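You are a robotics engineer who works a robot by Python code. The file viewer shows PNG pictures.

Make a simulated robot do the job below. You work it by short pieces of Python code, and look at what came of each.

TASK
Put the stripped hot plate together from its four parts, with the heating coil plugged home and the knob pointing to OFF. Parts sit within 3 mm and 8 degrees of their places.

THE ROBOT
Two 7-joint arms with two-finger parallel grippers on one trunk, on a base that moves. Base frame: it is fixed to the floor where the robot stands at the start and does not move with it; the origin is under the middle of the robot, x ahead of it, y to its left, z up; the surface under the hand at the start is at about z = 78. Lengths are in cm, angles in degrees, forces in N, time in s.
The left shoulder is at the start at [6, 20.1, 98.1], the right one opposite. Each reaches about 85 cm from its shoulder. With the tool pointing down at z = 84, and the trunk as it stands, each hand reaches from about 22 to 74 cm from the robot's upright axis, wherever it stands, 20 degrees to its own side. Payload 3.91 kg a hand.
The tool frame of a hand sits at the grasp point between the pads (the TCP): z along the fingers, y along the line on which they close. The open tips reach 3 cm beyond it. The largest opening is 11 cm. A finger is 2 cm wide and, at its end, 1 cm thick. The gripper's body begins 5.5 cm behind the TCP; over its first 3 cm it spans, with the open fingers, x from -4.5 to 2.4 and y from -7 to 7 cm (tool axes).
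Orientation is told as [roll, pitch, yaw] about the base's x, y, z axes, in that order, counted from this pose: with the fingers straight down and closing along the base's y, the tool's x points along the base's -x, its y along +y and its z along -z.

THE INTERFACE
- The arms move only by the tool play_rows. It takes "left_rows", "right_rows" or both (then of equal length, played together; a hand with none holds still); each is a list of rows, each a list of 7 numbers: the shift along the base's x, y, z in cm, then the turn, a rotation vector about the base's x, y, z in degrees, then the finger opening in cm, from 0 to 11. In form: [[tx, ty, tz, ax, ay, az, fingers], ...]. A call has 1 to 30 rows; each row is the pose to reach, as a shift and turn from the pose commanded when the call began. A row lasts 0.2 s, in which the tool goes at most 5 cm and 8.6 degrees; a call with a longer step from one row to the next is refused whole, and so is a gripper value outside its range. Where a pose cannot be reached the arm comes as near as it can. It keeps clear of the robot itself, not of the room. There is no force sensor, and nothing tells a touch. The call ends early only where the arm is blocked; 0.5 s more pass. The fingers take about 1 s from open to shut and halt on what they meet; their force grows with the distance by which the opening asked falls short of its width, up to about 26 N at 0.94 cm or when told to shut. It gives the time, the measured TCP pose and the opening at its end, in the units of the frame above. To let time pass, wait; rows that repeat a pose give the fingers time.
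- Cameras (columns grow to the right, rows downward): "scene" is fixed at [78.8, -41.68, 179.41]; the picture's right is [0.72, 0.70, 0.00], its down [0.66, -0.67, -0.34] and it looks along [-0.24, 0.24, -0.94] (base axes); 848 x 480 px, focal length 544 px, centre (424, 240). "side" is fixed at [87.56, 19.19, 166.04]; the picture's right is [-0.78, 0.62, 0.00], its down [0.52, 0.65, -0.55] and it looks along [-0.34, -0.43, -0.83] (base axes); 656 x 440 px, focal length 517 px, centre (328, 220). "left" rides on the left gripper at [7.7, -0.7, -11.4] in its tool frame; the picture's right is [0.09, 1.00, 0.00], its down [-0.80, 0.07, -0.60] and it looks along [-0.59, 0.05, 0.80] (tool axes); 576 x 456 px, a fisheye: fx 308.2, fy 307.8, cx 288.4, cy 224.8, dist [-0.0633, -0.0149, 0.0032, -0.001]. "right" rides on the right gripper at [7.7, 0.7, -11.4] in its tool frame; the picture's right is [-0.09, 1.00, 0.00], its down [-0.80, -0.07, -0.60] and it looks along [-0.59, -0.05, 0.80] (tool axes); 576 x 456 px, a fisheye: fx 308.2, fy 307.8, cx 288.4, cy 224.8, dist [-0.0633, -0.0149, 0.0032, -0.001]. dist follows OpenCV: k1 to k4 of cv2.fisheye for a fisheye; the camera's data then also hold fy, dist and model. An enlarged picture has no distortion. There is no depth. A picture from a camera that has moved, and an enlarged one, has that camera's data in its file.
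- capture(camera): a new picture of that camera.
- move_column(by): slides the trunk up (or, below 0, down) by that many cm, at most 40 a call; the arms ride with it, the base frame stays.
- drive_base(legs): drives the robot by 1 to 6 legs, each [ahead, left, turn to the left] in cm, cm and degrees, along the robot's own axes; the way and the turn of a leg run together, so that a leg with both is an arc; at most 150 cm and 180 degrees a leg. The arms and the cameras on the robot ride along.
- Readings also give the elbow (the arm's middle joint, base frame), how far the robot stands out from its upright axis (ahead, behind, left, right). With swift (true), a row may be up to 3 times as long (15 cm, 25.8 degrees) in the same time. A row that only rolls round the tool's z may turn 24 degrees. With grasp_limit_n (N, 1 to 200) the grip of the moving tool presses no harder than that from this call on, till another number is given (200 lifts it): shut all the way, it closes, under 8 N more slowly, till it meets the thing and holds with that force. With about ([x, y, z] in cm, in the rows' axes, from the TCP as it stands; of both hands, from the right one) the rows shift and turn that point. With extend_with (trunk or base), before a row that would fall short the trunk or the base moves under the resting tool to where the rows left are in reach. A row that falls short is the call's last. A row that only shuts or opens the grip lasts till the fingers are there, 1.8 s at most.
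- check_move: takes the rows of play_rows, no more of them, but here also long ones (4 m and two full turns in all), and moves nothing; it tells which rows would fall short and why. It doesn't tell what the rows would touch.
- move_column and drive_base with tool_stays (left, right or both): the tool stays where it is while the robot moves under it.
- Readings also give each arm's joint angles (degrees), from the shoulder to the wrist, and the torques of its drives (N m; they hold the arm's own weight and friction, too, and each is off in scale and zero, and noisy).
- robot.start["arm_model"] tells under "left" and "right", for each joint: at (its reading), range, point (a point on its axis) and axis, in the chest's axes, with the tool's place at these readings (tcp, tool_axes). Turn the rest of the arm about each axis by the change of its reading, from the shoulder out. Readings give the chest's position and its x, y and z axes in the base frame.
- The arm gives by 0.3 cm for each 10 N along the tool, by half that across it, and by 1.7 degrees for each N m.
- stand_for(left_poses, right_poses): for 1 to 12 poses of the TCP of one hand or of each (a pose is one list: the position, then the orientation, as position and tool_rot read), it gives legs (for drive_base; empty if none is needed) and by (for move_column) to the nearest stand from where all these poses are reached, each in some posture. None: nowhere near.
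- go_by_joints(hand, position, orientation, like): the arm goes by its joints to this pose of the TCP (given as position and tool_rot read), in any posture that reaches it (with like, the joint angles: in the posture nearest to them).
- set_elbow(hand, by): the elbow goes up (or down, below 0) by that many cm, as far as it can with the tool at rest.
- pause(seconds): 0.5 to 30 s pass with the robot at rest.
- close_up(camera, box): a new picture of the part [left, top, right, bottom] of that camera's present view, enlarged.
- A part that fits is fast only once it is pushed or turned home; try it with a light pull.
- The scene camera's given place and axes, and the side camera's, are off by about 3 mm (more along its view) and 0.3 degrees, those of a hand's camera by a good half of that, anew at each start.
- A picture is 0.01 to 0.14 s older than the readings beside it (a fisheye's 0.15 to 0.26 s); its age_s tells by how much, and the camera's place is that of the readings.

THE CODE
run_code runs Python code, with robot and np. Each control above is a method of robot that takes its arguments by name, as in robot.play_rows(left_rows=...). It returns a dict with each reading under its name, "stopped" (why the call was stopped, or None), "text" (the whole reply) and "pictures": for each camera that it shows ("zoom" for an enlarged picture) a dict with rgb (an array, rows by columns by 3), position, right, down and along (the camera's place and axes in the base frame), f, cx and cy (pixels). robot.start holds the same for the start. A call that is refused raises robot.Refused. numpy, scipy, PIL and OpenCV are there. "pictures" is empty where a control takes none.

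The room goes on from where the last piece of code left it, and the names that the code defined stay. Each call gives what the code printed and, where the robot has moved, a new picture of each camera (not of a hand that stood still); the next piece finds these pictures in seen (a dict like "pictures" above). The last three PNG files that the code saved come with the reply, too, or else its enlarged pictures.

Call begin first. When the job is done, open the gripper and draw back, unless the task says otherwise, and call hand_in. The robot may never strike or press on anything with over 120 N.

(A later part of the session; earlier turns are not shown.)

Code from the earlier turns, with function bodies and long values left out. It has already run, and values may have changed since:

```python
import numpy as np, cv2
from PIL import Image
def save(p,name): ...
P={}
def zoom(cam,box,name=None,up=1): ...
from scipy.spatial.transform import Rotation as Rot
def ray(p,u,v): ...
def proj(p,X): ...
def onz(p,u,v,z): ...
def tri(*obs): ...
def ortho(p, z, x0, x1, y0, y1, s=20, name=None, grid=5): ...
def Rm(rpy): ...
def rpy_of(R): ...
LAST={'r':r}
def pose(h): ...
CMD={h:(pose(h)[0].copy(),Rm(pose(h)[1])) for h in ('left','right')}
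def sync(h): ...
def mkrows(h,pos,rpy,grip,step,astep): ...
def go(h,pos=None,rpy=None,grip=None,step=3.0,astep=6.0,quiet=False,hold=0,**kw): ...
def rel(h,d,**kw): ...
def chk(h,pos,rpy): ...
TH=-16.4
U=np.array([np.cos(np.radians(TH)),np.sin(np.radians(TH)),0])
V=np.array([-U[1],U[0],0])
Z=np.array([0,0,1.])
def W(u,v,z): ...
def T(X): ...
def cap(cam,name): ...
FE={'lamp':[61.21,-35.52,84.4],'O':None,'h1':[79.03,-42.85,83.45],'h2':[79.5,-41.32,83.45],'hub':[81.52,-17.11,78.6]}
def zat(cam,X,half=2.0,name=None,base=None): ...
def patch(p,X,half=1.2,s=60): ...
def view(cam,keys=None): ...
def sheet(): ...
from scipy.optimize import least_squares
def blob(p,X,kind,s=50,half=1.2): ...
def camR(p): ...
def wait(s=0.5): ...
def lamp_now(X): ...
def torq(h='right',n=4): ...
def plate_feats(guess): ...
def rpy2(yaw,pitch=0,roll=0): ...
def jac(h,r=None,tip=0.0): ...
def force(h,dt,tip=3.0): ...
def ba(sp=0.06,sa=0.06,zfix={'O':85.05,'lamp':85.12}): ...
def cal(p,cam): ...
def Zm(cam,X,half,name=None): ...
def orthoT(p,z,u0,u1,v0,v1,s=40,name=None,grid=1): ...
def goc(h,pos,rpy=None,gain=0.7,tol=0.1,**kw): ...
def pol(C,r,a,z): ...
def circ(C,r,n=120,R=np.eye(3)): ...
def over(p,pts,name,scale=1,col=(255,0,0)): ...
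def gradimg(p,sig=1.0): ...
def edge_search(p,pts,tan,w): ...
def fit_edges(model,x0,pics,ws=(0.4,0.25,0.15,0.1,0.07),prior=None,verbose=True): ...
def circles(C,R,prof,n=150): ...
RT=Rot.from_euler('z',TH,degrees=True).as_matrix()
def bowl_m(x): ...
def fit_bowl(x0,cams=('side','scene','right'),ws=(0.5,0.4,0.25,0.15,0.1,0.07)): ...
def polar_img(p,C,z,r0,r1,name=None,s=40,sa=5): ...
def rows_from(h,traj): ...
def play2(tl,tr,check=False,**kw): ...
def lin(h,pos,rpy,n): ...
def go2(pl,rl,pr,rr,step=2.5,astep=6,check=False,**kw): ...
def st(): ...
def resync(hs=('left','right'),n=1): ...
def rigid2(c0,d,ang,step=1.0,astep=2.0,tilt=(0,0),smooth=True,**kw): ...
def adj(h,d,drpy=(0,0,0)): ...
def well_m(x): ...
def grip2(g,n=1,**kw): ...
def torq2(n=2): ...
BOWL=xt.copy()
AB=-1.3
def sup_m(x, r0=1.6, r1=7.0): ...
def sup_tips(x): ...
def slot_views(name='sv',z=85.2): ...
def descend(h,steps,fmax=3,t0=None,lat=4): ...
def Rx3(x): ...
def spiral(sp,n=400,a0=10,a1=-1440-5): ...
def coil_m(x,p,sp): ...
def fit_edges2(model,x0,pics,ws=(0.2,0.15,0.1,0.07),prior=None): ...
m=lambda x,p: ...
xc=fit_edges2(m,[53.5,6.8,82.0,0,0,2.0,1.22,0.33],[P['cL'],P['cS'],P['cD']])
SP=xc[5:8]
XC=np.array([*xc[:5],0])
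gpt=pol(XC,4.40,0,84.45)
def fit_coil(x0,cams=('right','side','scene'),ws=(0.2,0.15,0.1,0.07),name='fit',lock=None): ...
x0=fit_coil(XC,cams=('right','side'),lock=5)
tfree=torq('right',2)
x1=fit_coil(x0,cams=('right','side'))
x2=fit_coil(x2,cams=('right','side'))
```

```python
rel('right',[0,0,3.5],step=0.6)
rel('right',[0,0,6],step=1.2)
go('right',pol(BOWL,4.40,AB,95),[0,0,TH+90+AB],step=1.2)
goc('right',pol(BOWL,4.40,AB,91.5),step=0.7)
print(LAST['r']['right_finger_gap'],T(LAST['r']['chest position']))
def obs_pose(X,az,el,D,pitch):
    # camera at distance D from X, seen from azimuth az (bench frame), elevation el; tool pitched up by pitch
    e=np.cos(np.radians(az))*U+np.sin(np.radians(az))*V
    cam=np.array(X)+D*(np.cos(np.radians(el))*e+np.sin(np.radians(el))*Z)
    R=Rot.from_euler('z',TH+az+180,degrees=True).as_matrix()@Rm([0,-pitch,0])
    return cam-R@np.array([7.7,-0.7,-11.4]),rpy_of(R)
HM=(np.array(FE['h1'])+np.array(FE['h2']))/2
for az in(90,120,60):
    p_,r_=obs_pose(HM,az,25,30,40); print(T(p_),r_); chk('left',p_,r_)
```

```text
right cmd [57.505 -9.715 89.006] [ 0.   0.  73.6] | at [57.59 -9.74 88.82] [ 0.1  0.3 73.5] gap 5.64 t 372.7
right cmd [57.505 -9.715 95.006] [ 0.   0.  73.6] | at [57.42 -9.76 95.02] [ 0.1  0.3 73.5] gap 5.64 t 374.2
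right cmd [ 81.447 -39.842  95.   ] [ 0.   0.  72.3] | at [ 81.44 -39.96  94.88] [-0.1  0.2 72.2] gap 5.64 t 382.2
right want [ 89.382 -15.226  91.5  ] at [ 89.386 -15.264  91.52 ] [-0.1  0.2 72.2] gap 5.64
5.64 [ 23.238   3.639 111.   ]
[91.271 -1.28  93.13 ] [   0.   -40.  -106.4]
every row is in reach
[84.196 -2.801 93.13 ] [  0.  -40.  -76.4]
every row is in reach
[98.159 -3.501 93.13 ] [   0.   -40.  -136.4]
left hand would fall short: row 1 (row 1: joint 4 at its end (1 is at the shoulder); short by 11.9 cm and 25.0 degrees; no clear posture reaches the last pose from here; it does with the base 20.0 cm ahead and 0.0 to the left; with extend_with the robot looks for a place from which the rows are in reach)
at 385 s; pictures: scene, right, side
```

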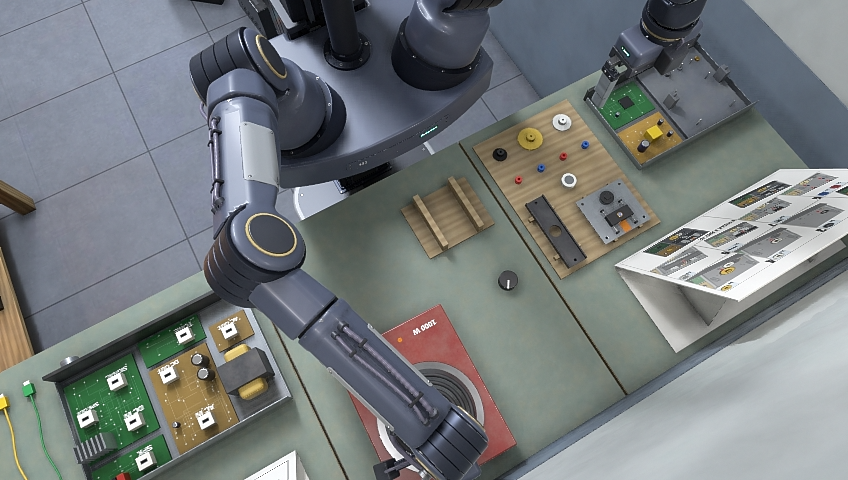

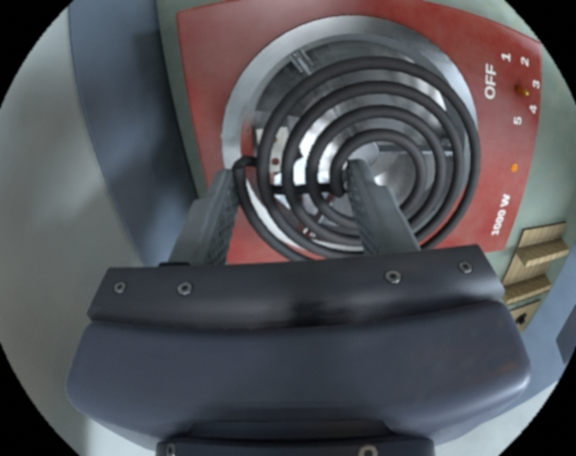

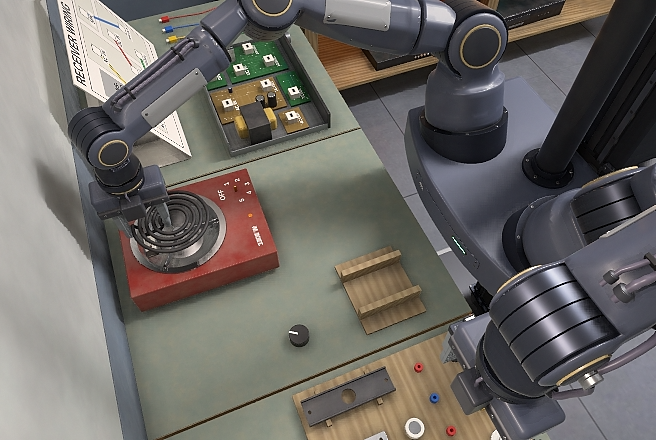

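```python
p_,r_=obs_pose(HM+[0,0,1],132,20,32,42)
go('left',W(66,10,106),rpy2(-35,-20),grip=7)
go('left',p_+W(-3,4,5),r_); go('left',p_,r_,step=1.5); wait(1)
Zm('left',HM+[0,0,1.5],3.5,'p1')
p_,r_=obs_pose(HM+[0,0,1],103,20,31,42)
go('left',p_,r_,step=1.5); wait(1)
Zm('left',HM+[0,0,1.5],3.5,'p2');
```

```text
left cmd [ 66.138  -9.041 106.   ] [ -0.  -20.  -51.4] | at [ 66.25  -8.92 105.95] [  0.  -20.  -51.6] gap 7.01 t 388.0
left cmd [ 74.241 -20.13   97.86 ] [ -0.  -42.  -64.4] | at [ 74.37 -20.16  97.91] [  0.3 -42.1 -64.7] gap 7.01 t 389.7
left cmd [ 75.99  -24.814  92.86 ] [ -0.  -42.  -64.4] | at [ 76.05 -24.65  92.7 ] [  0.3 -41.9 -64.6] gap 7.01 t 391.2
left cmd [ 84.217 -24.484  92.518] [  0.  -42.  -93.4] | at [ 84.08 -24.43  92.38] [  0.5 -42.3 -93.7] gap 7.01 t 393.9
at 395 s; pictures: scene, left, side, p1.png, p2.png
```

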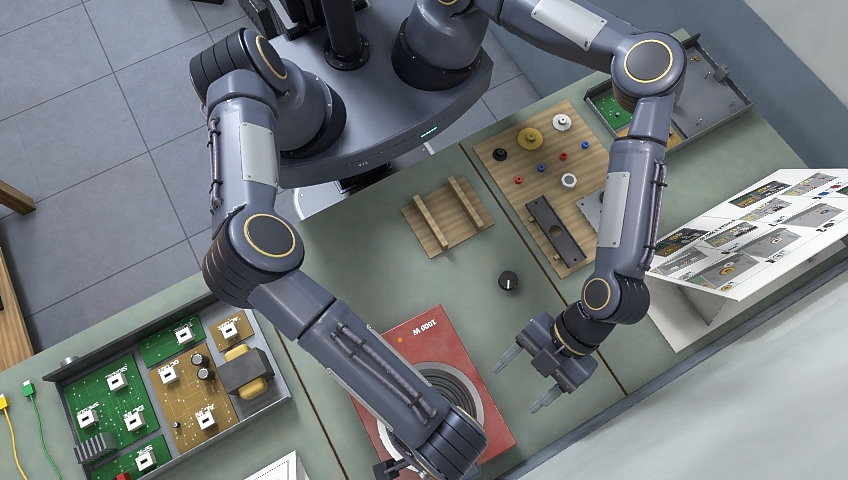

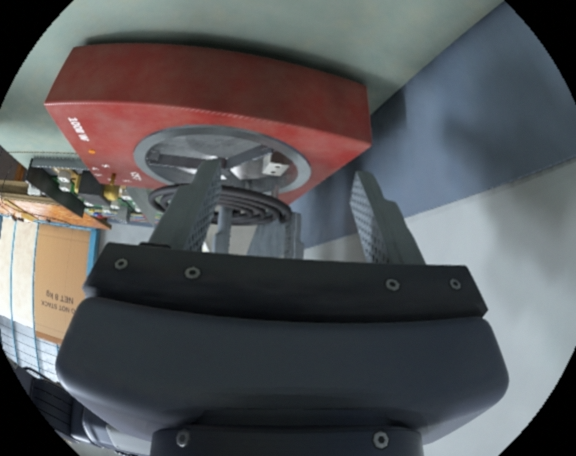

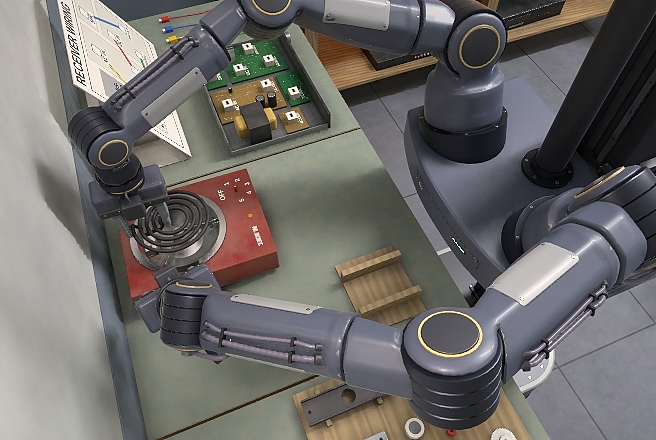

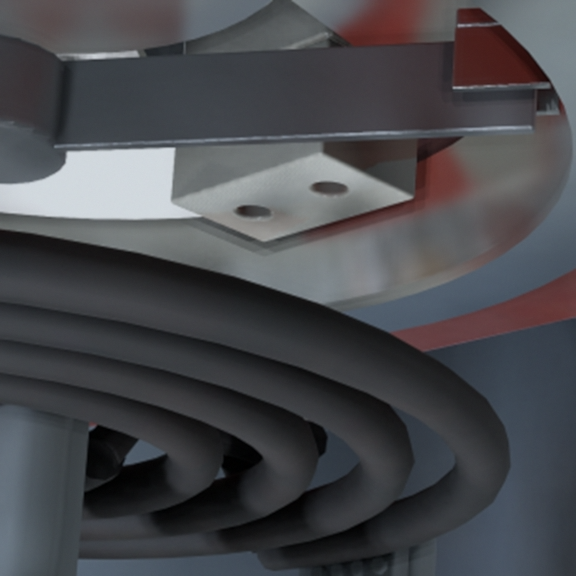

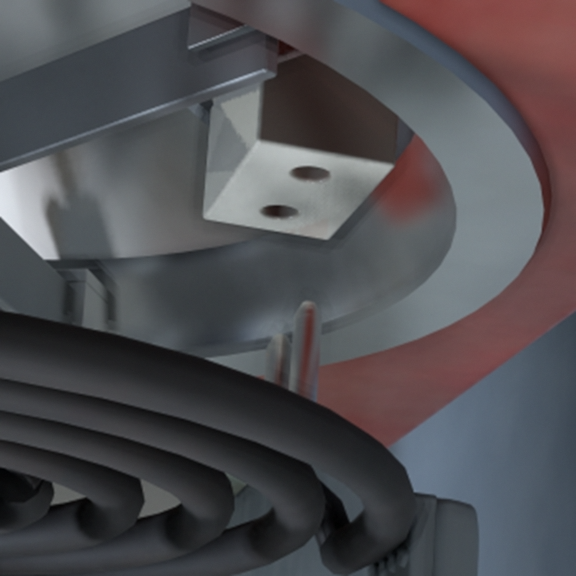

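```python
p_,r_=obs_pose(HM+[0,0,2],103,10,31,52)
go('left',p_,r_,step=1.5); wait(1)
Zm('left',HM+[0,0,1.8],2.5,'p3')
p_,r_=obs_pose(HM+[0,0,2],136,9,33,53); print(T(p_))
go('left',p_,r_,step=1.5); wait(1)
Zm('left',HM+[0,0,1.8],2.5,'p4')
xh=fit_coil(np.array([85.0,-15.15,89.0,1,1,AB]),cams=('right','side'),lock=5,name=None); print(xh)
for k in('p2','p3','p4'): print(k,proj(P[k],[FE['h1'],FE['h2']]).ravel())
Image.fromarray(np.hstack([P[k]['rgb'] for k in('p2','p3','p4')])).save('pp.png')
```

```text
left cmd [ 84.278 -23.461  90.667] [  0.  -52.  -93.4] | at [ 84.36 -23.44  90.67] [  0.5 -52.2 -93.8] gap 7.01 t 395.7
[77.494 -1.642 90.686]
left cmd [ 73.878 -23.455  90.686] [  0.  -53.  -60.4] | at [ 73.84 -23.39  90.56] [ -0.4 -53.  -60. ] gap 7.01 t 398.5
n 1155 med 0.023 inl 0.63
[ 85.091 -15.288  89.109   1.122   0.759  -1.3  ]
p2 [282.424 212.813 312.896 174.927]
p3 [284.432 179.552 313.858 156.297]
p4 [262.346 180.438 340.605 171.692]
at 399 s; pictures: scene, left, side, p3.png, p4.png, pp.png
```

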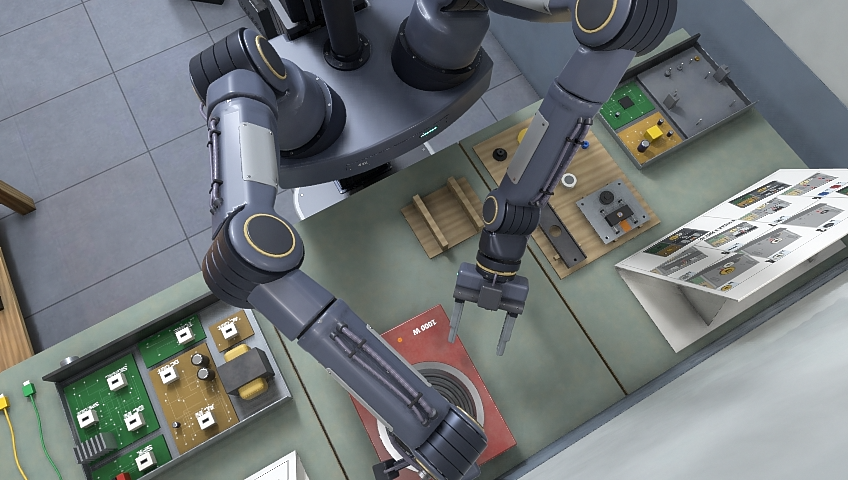

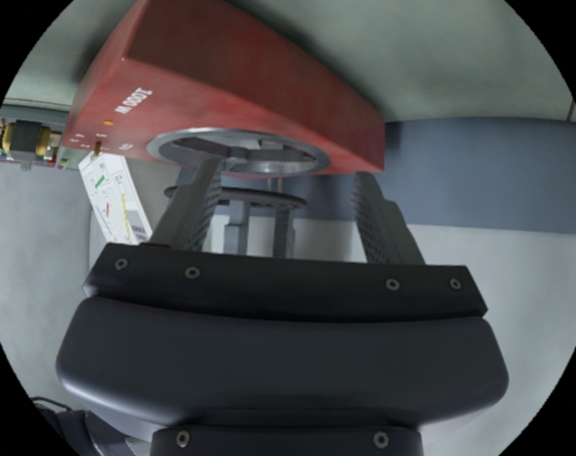

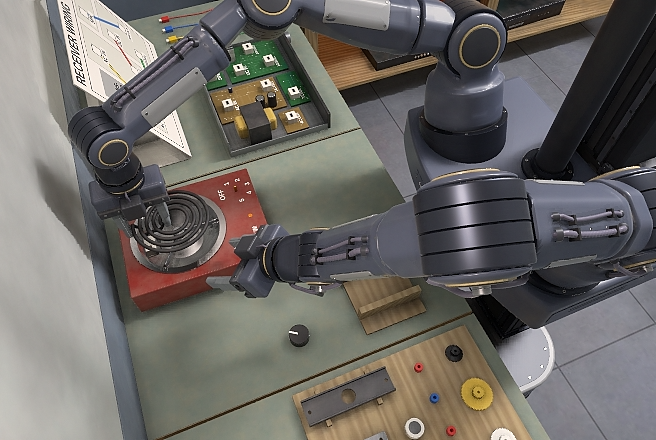

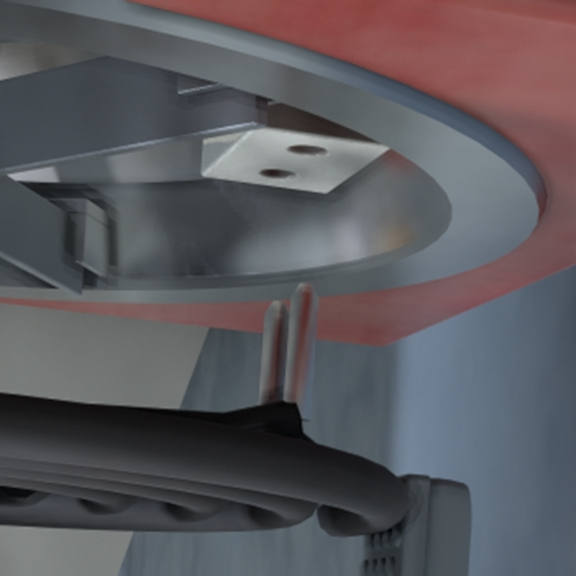

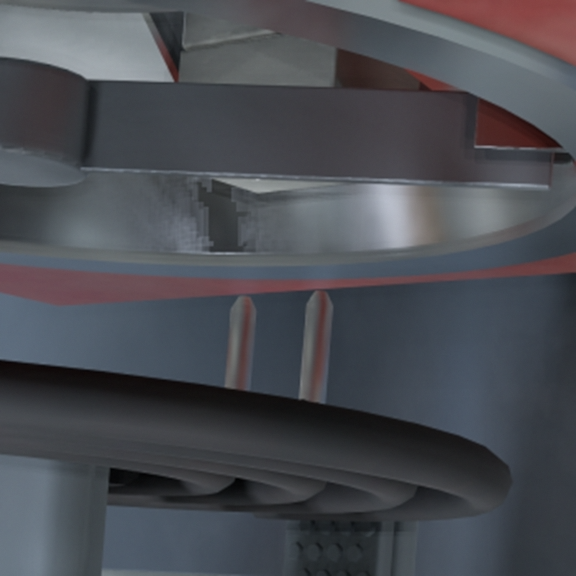

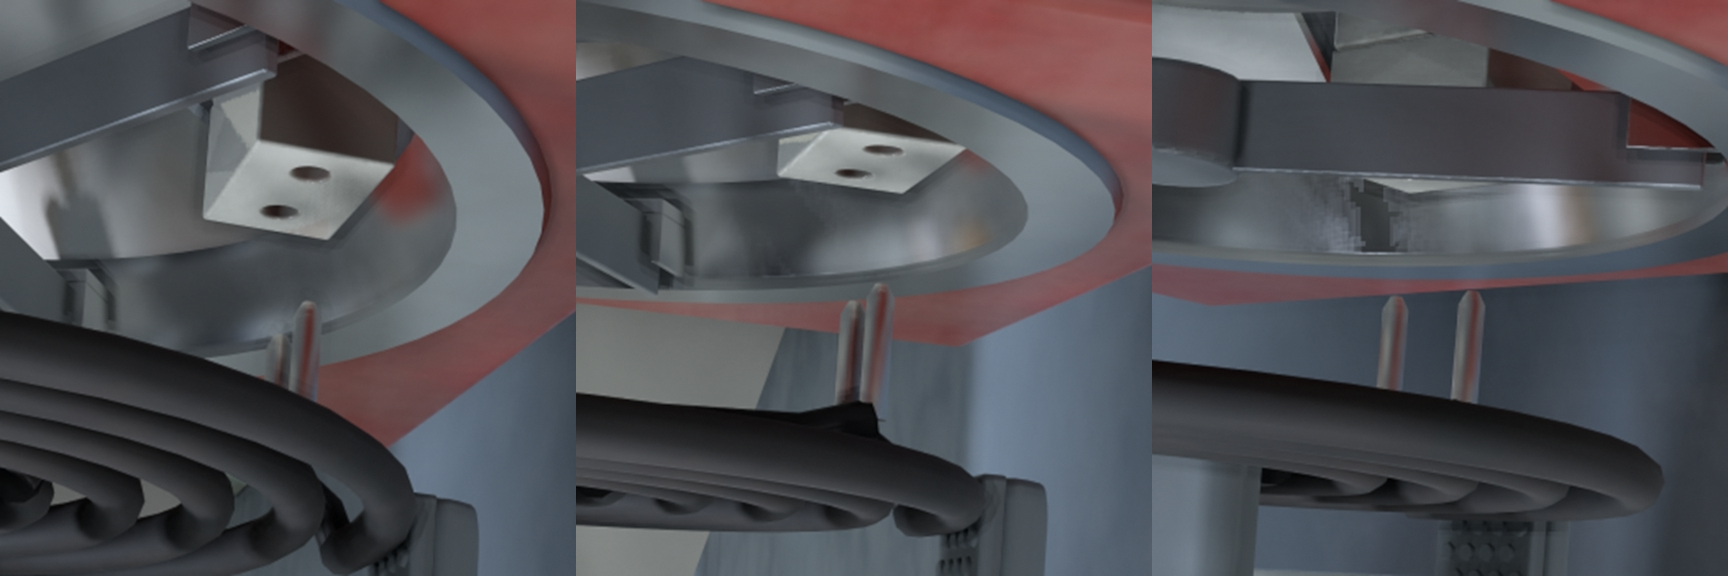

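```python
zs=FE['h1'][2]
cor=[onz(P['p2'],u_+2.9,v_+1.6,zs) for u_,v_ in[(257,142),(393,166),(330,240),(203,217)]]
print(T(cor)); print(proj(P['p4'],cor)); print(proj(P['p4'],np.array(cor)-[0,0,1.4]))
sh=proj(P['p4'],cor[2])[0]-[255,193]; print(sh)
e1=proj(P['p4'],cor[3]-[0,0,1.5])[0][0]-181; e2=proj(P['p4'],cor[0]-[0,0,1.3])[0][0]-336; print(e1,e2)
sx=np.mean([sh[0],e1,e2]); sy=sh[1]
pin1=tri(('p2',278.5+2.9,333+1.6),('p3',277+6.9,300+6.7),('p4',244.5+sx,295+sy))
pin2=tri(('p2',307.5+2.9,300+1.6),('p3',304.5+6.9,282+6.7),('p4',319.5+sx,290+sy))
print(T(pin1[0]),pin1[1],T(pin2[0]),pin2[1]); print(T(FE['h1']),T(FE['h2']))
b2=tri(('p3',297+6.9,398+6.7),('p4',313+sx,398+sy)); print(T(b2[0]),b2[1])
print(T(pose('right')[0]),pose('right')[1])
```

```text
[[ 89.643 -13.681  84.235]
 [ 91.582 -13.711  84.235]
 [ 91.547 -16.873  84.235]
 [ 89.551 -16.758  84.235]]
[[336.2   152.473]
 [420.374 181.602]
 [268.052 198.388]
 [183.493 170.515]]
[[343.522  56.034]
 [427.313  89.545]
 [274.664 111.789]
 [190.47   79.78 ]]
[13.052  5.388]
9.96794805050962 6.999638001178425
[ 90.689 -16.145  86.07 ] [0.013 0.014 0.003] [ 90.713 -14.586  86.056] [0.019 0.01  0.015]
[ 90.55  -16.039  84.235] [ 90.593 -14.447  84.235]
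[ 90.726 -14.571  87.699] [0.003 0.003]
[ 89.353 -15.221  91.61 ] [-0.1  0.1 72.2]
at 399 s; pictures: none, as the robot has not moved
```

```python
def turn_about(h,pt,rvT,d=(0,0,0),**kw):
    Q=Rot.from_rotvec(W(*rvT),degrees=True).as_matrix(); p0,Rc=CMD[h]
    return go(h,pt+Q@(p0-pt)+W(*d),rpy_of(Q@Rc),**kw)
p_,r_=obs_pose(HM+[0,0,0.5],97,19,30,43)
go('left',p_,r_,step=1.5,grip=6)
PT=(pin1[0]+pin2[0])/2
turn_about('right',PT,(-0.7,0,-0.5),d=(-0.13,0.12,-1.5),step=0.4); wait(1)
x3=fit_coil(xh+[-0.13,0.12,-1.5,-0.7,0,0],cams=('right','side'),lock=5,name=None); print(x3)
Zm('left',HM+[0,0,0.3],1.6,'p5'); print(proj(P['p5'],[FE['h1'],FE['h2']]).ravel(),proj(P['p5'],[np.array(FE['h1'])+[0,0,.32],np.array(FE['h2'])+[0,0,.32]]).ravel())
```

```text
left cmd [ 85.717 -25.551  91.416] [  0.  -43.  -99.4] | at [ 85.73 -25.57  91.31] [  0.2 -43.1 -99.8] gap 6.0 t 401.7
right cmd [ 81.413 -39.54   90.102] [-0.019  0.7   71.8  ] | at [ 81.5  -39.54  89.95] [ 0.1  0.6 71.7] gap 5.64 t 403.5
n 1360 med 0.0152 inl 0.78
[ 85.004 -15.019  87.54   -0.542  -0.28   -1.3  ]
[280.044 289.339 299.376 252.561] [278.555 310.736 297.848 275.009]
at 405 s; pictures: scene, right, left, side, p5.png
```

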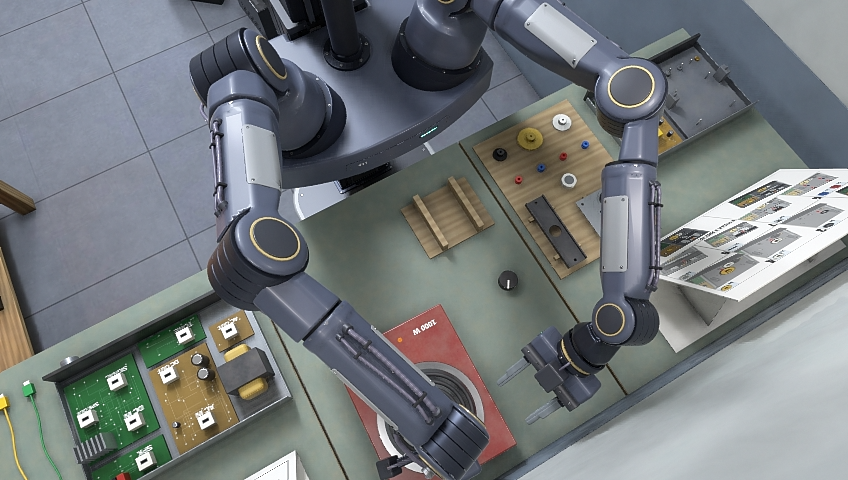

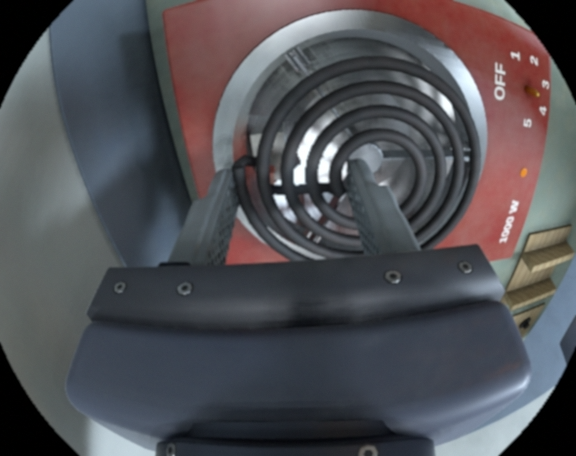

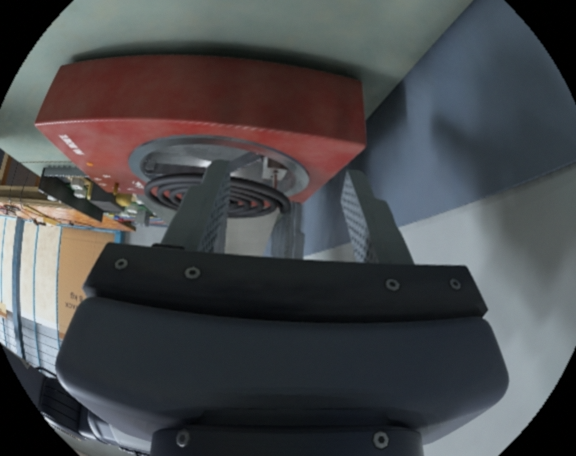

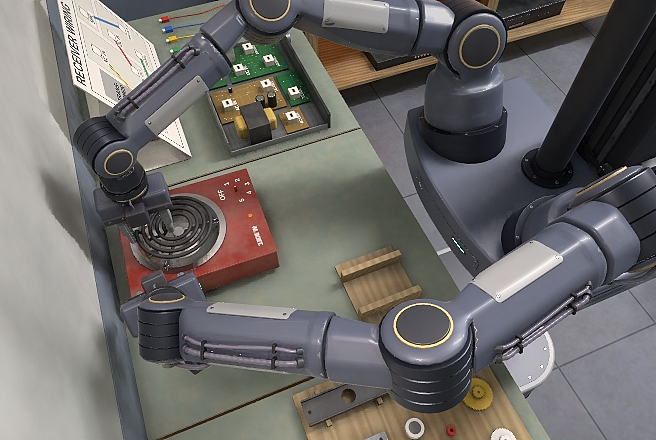

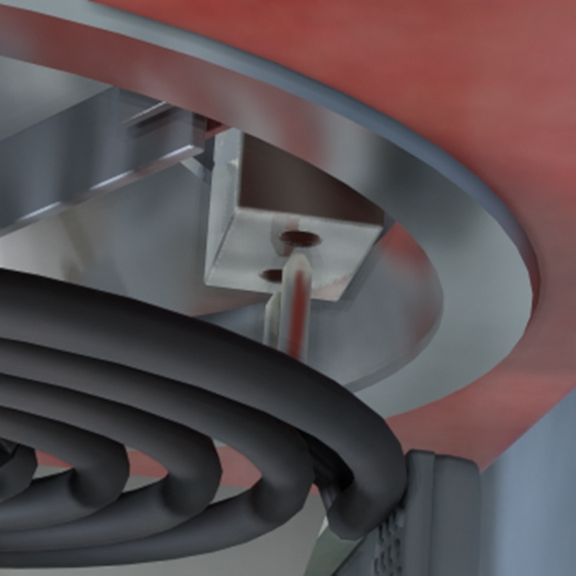

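```python
tC=torq('right',3)
hit=descend('right',[0.15,0.15,0.15,0.15],fmax=3,t0=tC,lat=3)
Zm('left',HM+[0,0,0.3],1.6,'p5')
if not hit:
    hit=descend('right',[0.15]*7,fmax=5,t0=tC,lat=3)
    Zm('left',HM+[0,0,0.3],1.6,'p6')
x3=fit_coil(np.array([85.0,-15.1,pose('right')[0][2]-2.45,0,0,AB]),cams=('right','side'),lock=5,name=None); print(x3)
```

```text
[ 89.229 -14.872  89.83 ] cmd z 89.95 f [-0.066  0.053  0.106]
[ 89.255 -15.031  89.66 ] cmd z 89.8 f [ 0.03   0.01  -0.119]
[ 89.325 -15.021  89.52 ] cmd z 89.65 f [ 0.06  -0.403 -0.094]
[ 89.22  -14.948  89.45 ] cmd z 89.5 f [ 0.231 -0.752  0.085]
[ 89.303 -14.84   89.21 ] cmd z 89.35 f [-0.07  -0.473 -0.192]
[ 89.339 -15.069  89.33 ] cmd z 89.2 f [-0.003  0.07   0.182]
[ 89.324 -14.98   89.01 ] cmd z 89.05 f [ 0.549  0.159 -0.197]
[ 89.208 -15.014  88.77 ] cmd z 88.9 f [ 0.813  0.324 -0.024]
[ 89.243 -15.024  88.58 ] cmd z 88.75 f [ 0.052  0.013 -0.094]
[ 89.265 -14.924  88.53 ] cmd z 88.6 f [ 0.09  -0.628 -0.101]
[ 89.275 -14.921  88.49 ] cmd z 88.45 f [ 0.785 -1.634  1.125]
n 1343 med 0.0149 inl 0.8
[ 84.983 -15.014  85.924  -2.229  -0.33   -1.3  ]
at 422 s; pictures: scene, right, side, p5.png, p6.png
```

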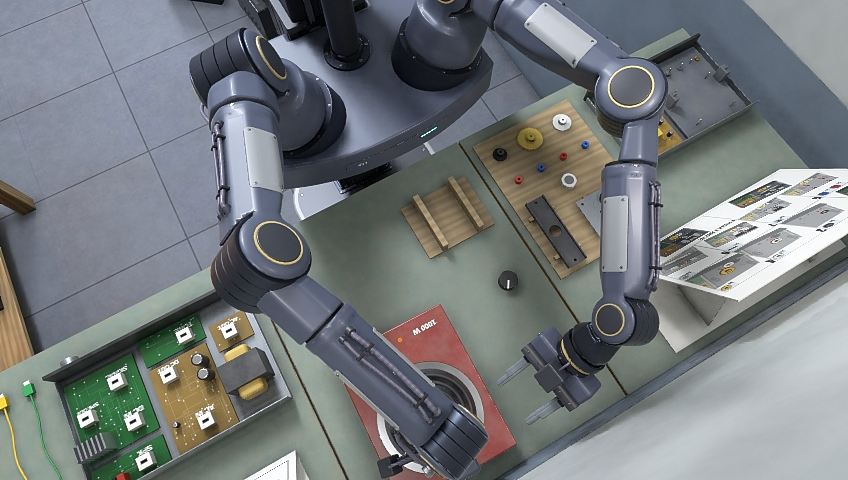

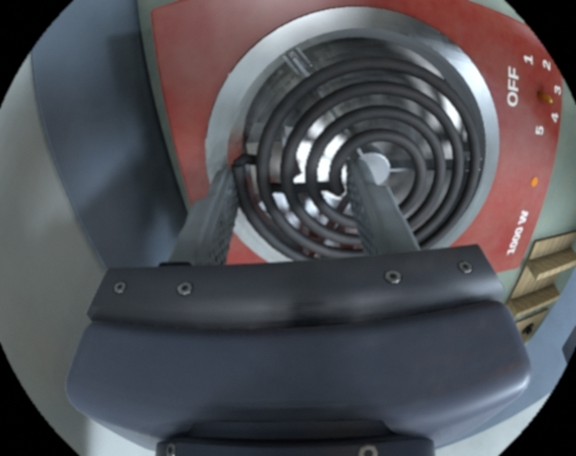

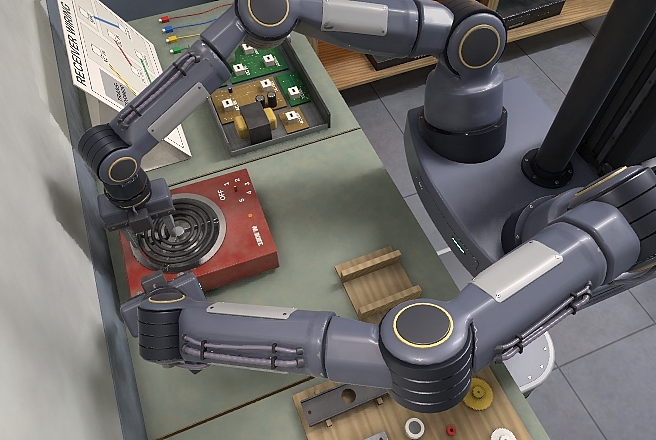

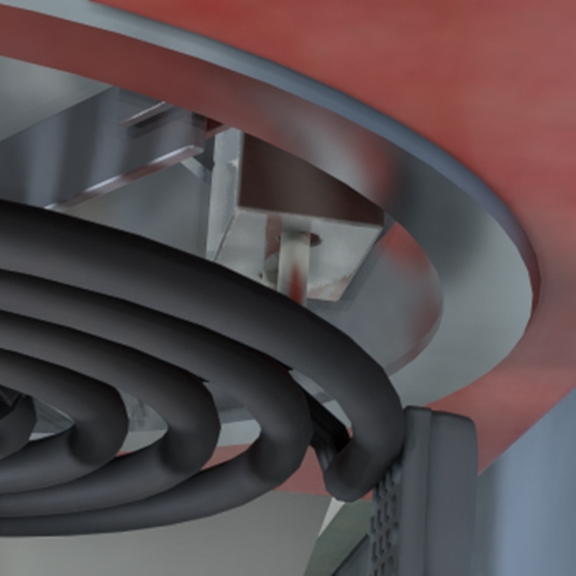

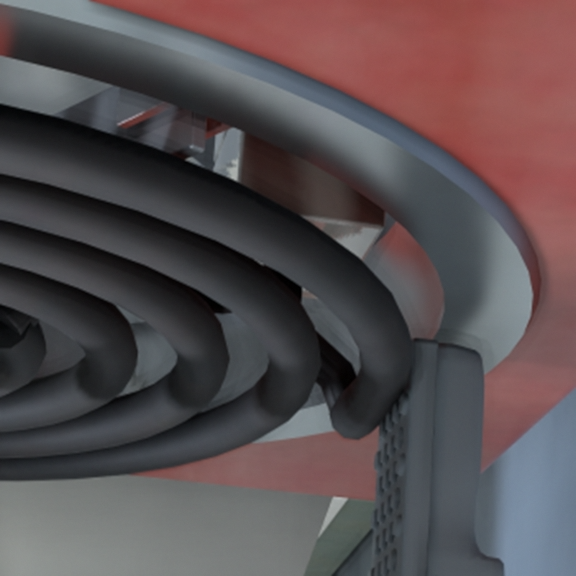

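```python
rel('right',[0,0,0.1],quiet=True)
go('right',grip=6.2,hold=3); go('right',grip=6.8,hold=1); wait(0.5)
rel('right',[0,0,4],step=0.7)
go('right',W(80,-17,97),[0,0,TH+30])
go('right',W(66,-28,106),[0,0,TH],grip=0); wait(1)
x4=fit_coil(np.array([85.0,-15.1,85.9,0,0,AB]),cams=('scene','side'),lock=5); print(x4)
Zm('left',HM+[0,0,0.8],2.5,'p6');
```

```text
right cmd [ 81.413 -39.54   88.552] [-0.019  0.7   71.8  ] | at [ 81.47 -39.47  88.52] [ 0.2  0.8 71.5] gap 6.21 t 424.3
right cmd [ 81.413 -39.54   88.552] [-0.019  0.7   71.8  ] | at [ 81.44 -39.53  88.52] [ 0.3  0.7 71.7] gap 6.8 t 425.3
right cmd [ 81.413 -39.54   92.552] [-0.019  0.7   71.8  ] | at [ 81.36 -39.54  92.41] [ 0.3  0.6 71.7] gap 6.8 t 427.5
right cmd [ 71.945 -38.896  97.   ] [ 0.   0.  13.6] | at [ 71.96 -38.92  96.94] [ 0.1 -0.1 13.4] gap 6.8 t 430.0
right cmd [ 55.409 -45.495 106.   ] [  0.    0.  -16.4] | at [ 55.37 -45.59 106.03] [  0.3   0.3 -16.4] gap 0.0 t 432.0
n 1521 med 0.0108 inl 0.88
[ 84.943 -14.986  85.821   0.052  -0.017  -1.3  ]
at 433 s; pictures: scene, right, side, fit.png, p6.png
```

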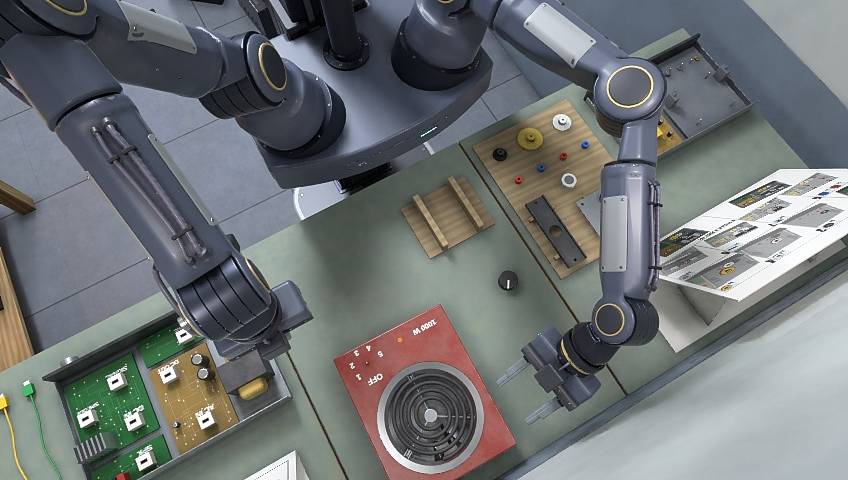

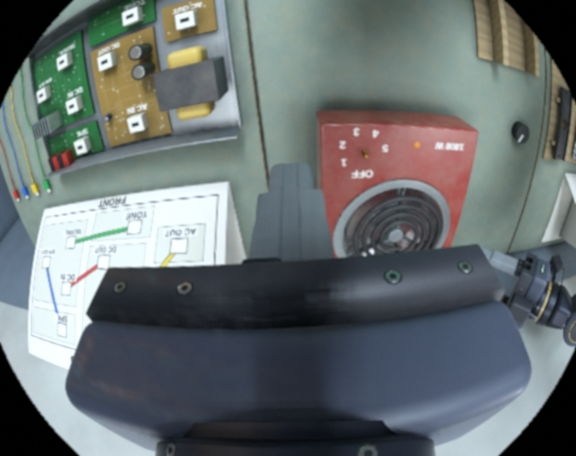

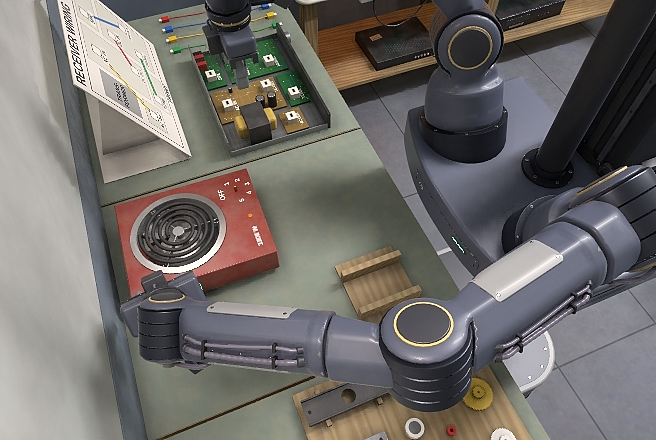

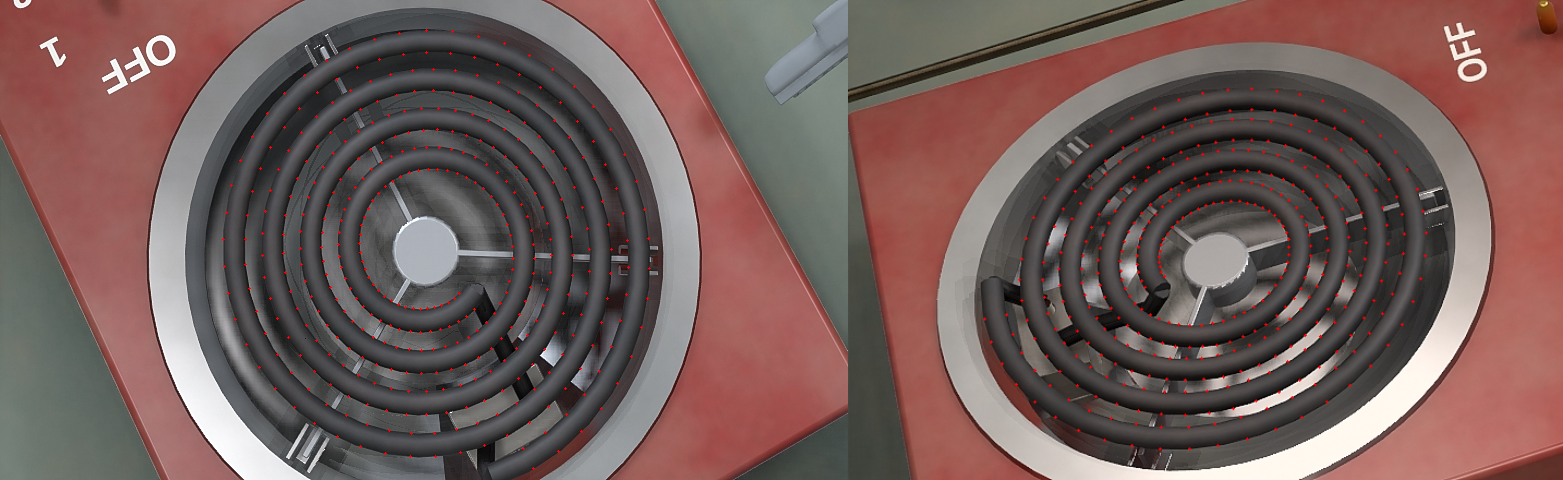

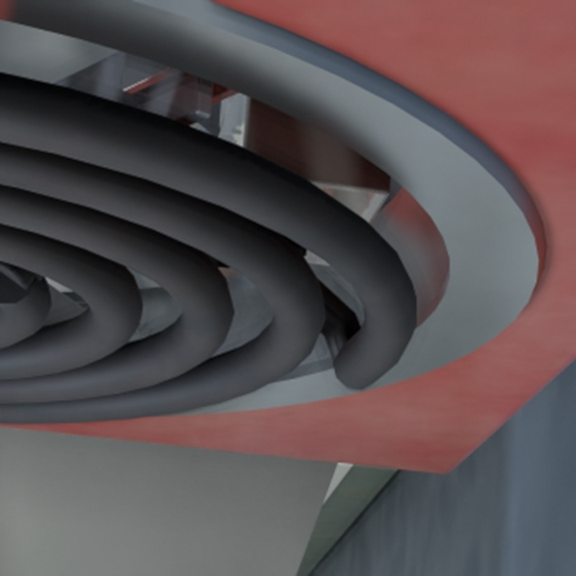

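```python
pp=pol(BOWL,4.2,AB,89.6)
go('right',W(80,-16,96),[0,0,TH])
go('right',pp+[0,0,2.5],[0,0,TH+AB],step=2)
goc('right',pp,step=0.6)
t0=torq('right',2)
P['q0']=Zm('left',W(85,-15,86),8)
descend('right',[0.25,0.2,0.15,0.15,0.15,0.15,0.15,0.15],fmax=18,t0=t0,lat=9)
P['q1']=Zm('left',W(85,-15,86),8)
x5=fit_coil(x4,cams=('right','side'),lock=5,name=None); print(x5)
rel('right',[0,0,2.0],step=0.4); wait(0.5)
x5=fit_coil(x4,cams=('right','side'),lock=5,name=None); print(x5)
Image.fromarray(np.hstack([P['q0']['rgb'],P['q1']['rgb']])).save('qq.png')
```

```text
right cmd [ 72.228 -37.936  96.   ] [  0.    0.  -16.4] | at [ 72.11 -37.88  96.01] [ -0.1   0.5 -16.4] gap 0.0 t 434.8
right cmd [ 81.256 -39.782  92.1  ] [  0.    0.  -17.7] | at [ 81.11 -39.71  92.06] [  0.    0.3 -17.4] gap 0.0 t 436.3
right want [ 89.182 -15.221  89.6  ] at [ 89.118 -15.165  89.57 ] [  0.    0.  -17.4] gap 0.0
[ 89.075 -15.199  89.27 ] cmd z 89.35 f [-0.016  0.016 -0.087]
[ 88.981 -15.195  89.03 ] cmd z 89.15 f [0.013 0.011 0.131]
[ 89.168 -15.265  88.93 ] cmd z 89.0 f [-0.806  1.162  2.517]
[ 89.17  -15.306  88.97 ] cmd z 88.85 f [-2.452 -0.71   6.99 ]
[ 89.17  -15.306  88.97 ] cmd z 88.7 f [-3.556 -0.364  9.995]
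[ 89.17  -15.306  88.97 ] cmd z 88.55 f [-4.109 -0.464 11.63 ]
[ 89.16  -15.309  88.97 ] cmd z 88.4 f [-1.434 -0.004 14.932]
[ 89.17  -15.306  88.97 ] cmd z 88.25 f [-5.902 -0.638 18.734]
n 1324 med 0.0155 inl 0.77
[ 85.004 -15.116  85.797  -0.113   0.201  -1.299]
right cmd [ 81.256 -39.782  90.25 ] [  0.    0.  -17.7] | at [ 81.3  -39.86  90.2 ] [ -0.2   0.1 -17.4] gap 0.0 t 452.0
n 1297 med 0.0144 inl 0.78
[ 85.009 -15.068  85.935   0.113  -0.058  -1.3  ]
at 453 s; pictures: scene, right, side, qq.png
```

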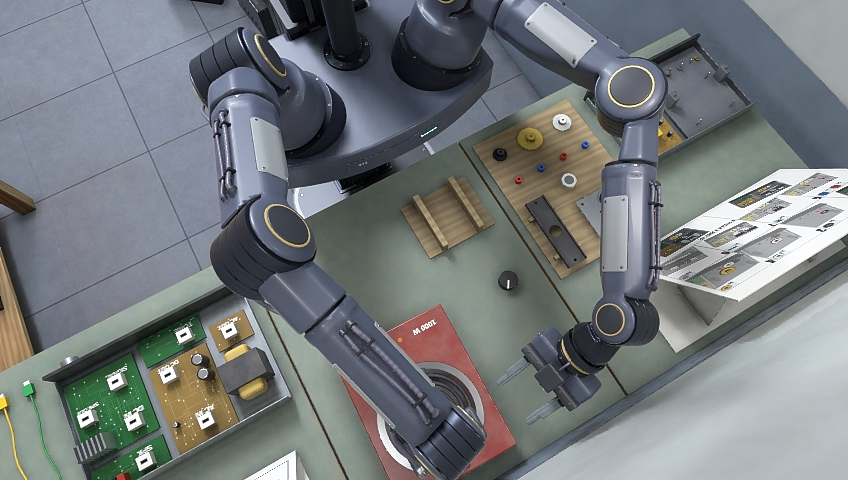

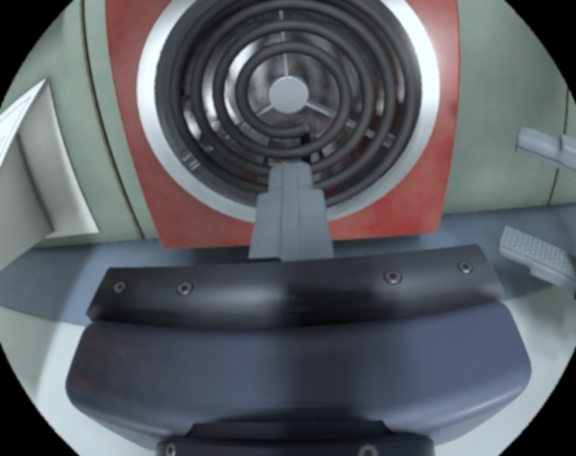

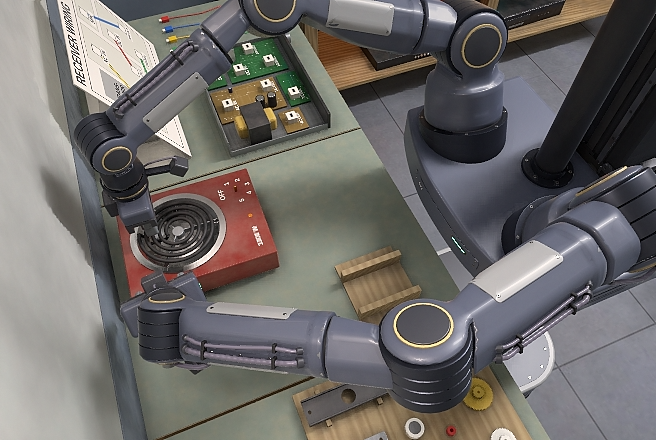

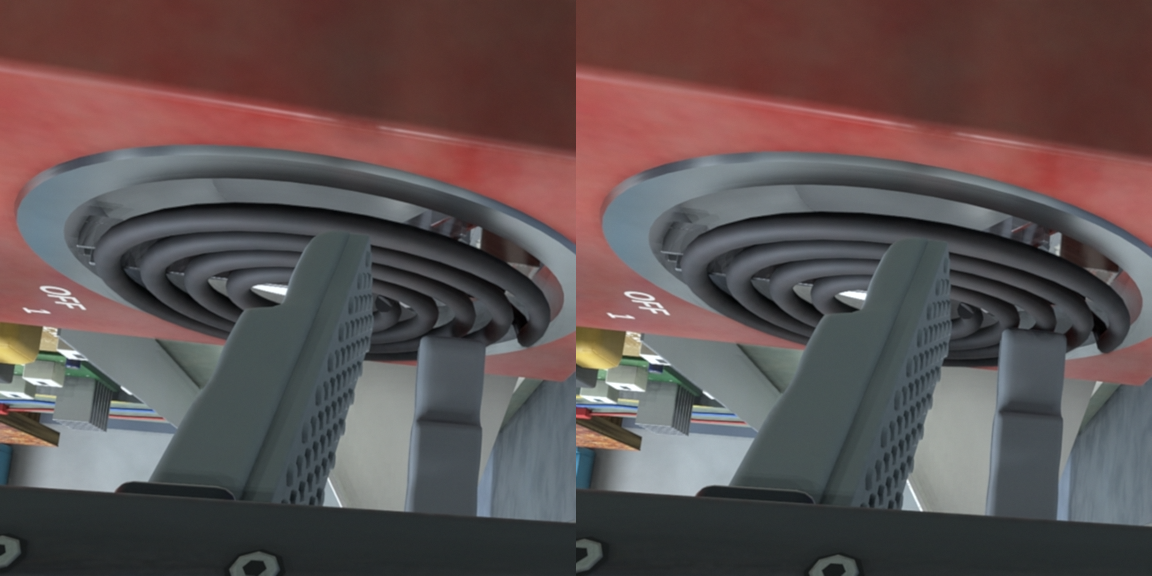

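```python
rel('right',[0,0,2.0],step=1)
go('right',pol(BOWL,4.40,AB,92),[0,0,TH+90+AB],grip=7.0)
goc('right',pol(BOWL,4.40,AB,88.6),step=0.5)
t0=torq('right',3)
go('right',grip=6.2,quiet=True); go('right',grip=0,grasp_limit_n=7,quiet=True); wait(0.5)
go('right',grip=0,grasp_limit_n=15,hold=3); print('gripped',T(force('right',torq('right',2)-t0)))
P['q0']=Zm('left',HM+[0,0,1],3)
for i in range(4):
    rel('right',[0,0,0.12],quiet=True); f=T(force('right',torq('right',2)-t0)); print(T(pose('right')[0]),CMD['right'][0][2].round(2),f,LAST['r']['right_finger_gap'])
    if f[2]<-4.5: break
P['q1']=Zm('left',HM+[0,0,1],3)
rel('right',[0,0,-0.12*(i+1)],step=0.2); print(T(force('right',torq('right',2)-t0)))
Image.fromarray(np.hstack([P['q0']['rgb'],P['q1']['rgb']])).save('qq.png')
```

```text
right cmd [ 81.256 -39.782  92.25 ] [  0.    0.  -17.7] | at [ 81.32 -39.85  92.24] [ -0.2   0.1 -17.4] gap 0.0 t 453.5
right cmd [ 81.447 -39.842  92.   ] [ 0.   0.  72.3] | at [ 81.31 -39.89  91.89] [ 0.3  0.  72.3] gap 7.01 t 457.0
right want [ 89.382 -15.226  88.6  ] at [ 89.325 -15.303  88.68 ] [ 0.3  0.  72.1] gap 7.01
right cmd [ 81.507 -39.746  88.684] [ 0.   0.  72.3] | at [ 81.28 -39.81  88.61] [ 0.3 -0.1 72.1] gap 5.62 t 465.0
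gripped [-2.014  2.186  0.324]
[ 89.213 -15.242  88.61 ] 88.8 [-1.89   2.195 -1.611] 5.62
[ 89.227 -15.217  88.62 ] 88.92 [-2.191  1.332 -3.38 ] 5.57
[ 89.358 -14.99   88.68 ] 89.04 [-1.908  1.544 -6.659] 5.58
right cmd [ 81.507 -39.746  88.684] [ 0.   0.  72.3] | at [ 81.49 -39.61  88.68] [ 0.5 -0.2 72.1] gap 5.58 t 471.0
[-2.724  2.056  1.654]
at 472 s; pictures: scene, right, side, qq.png
```

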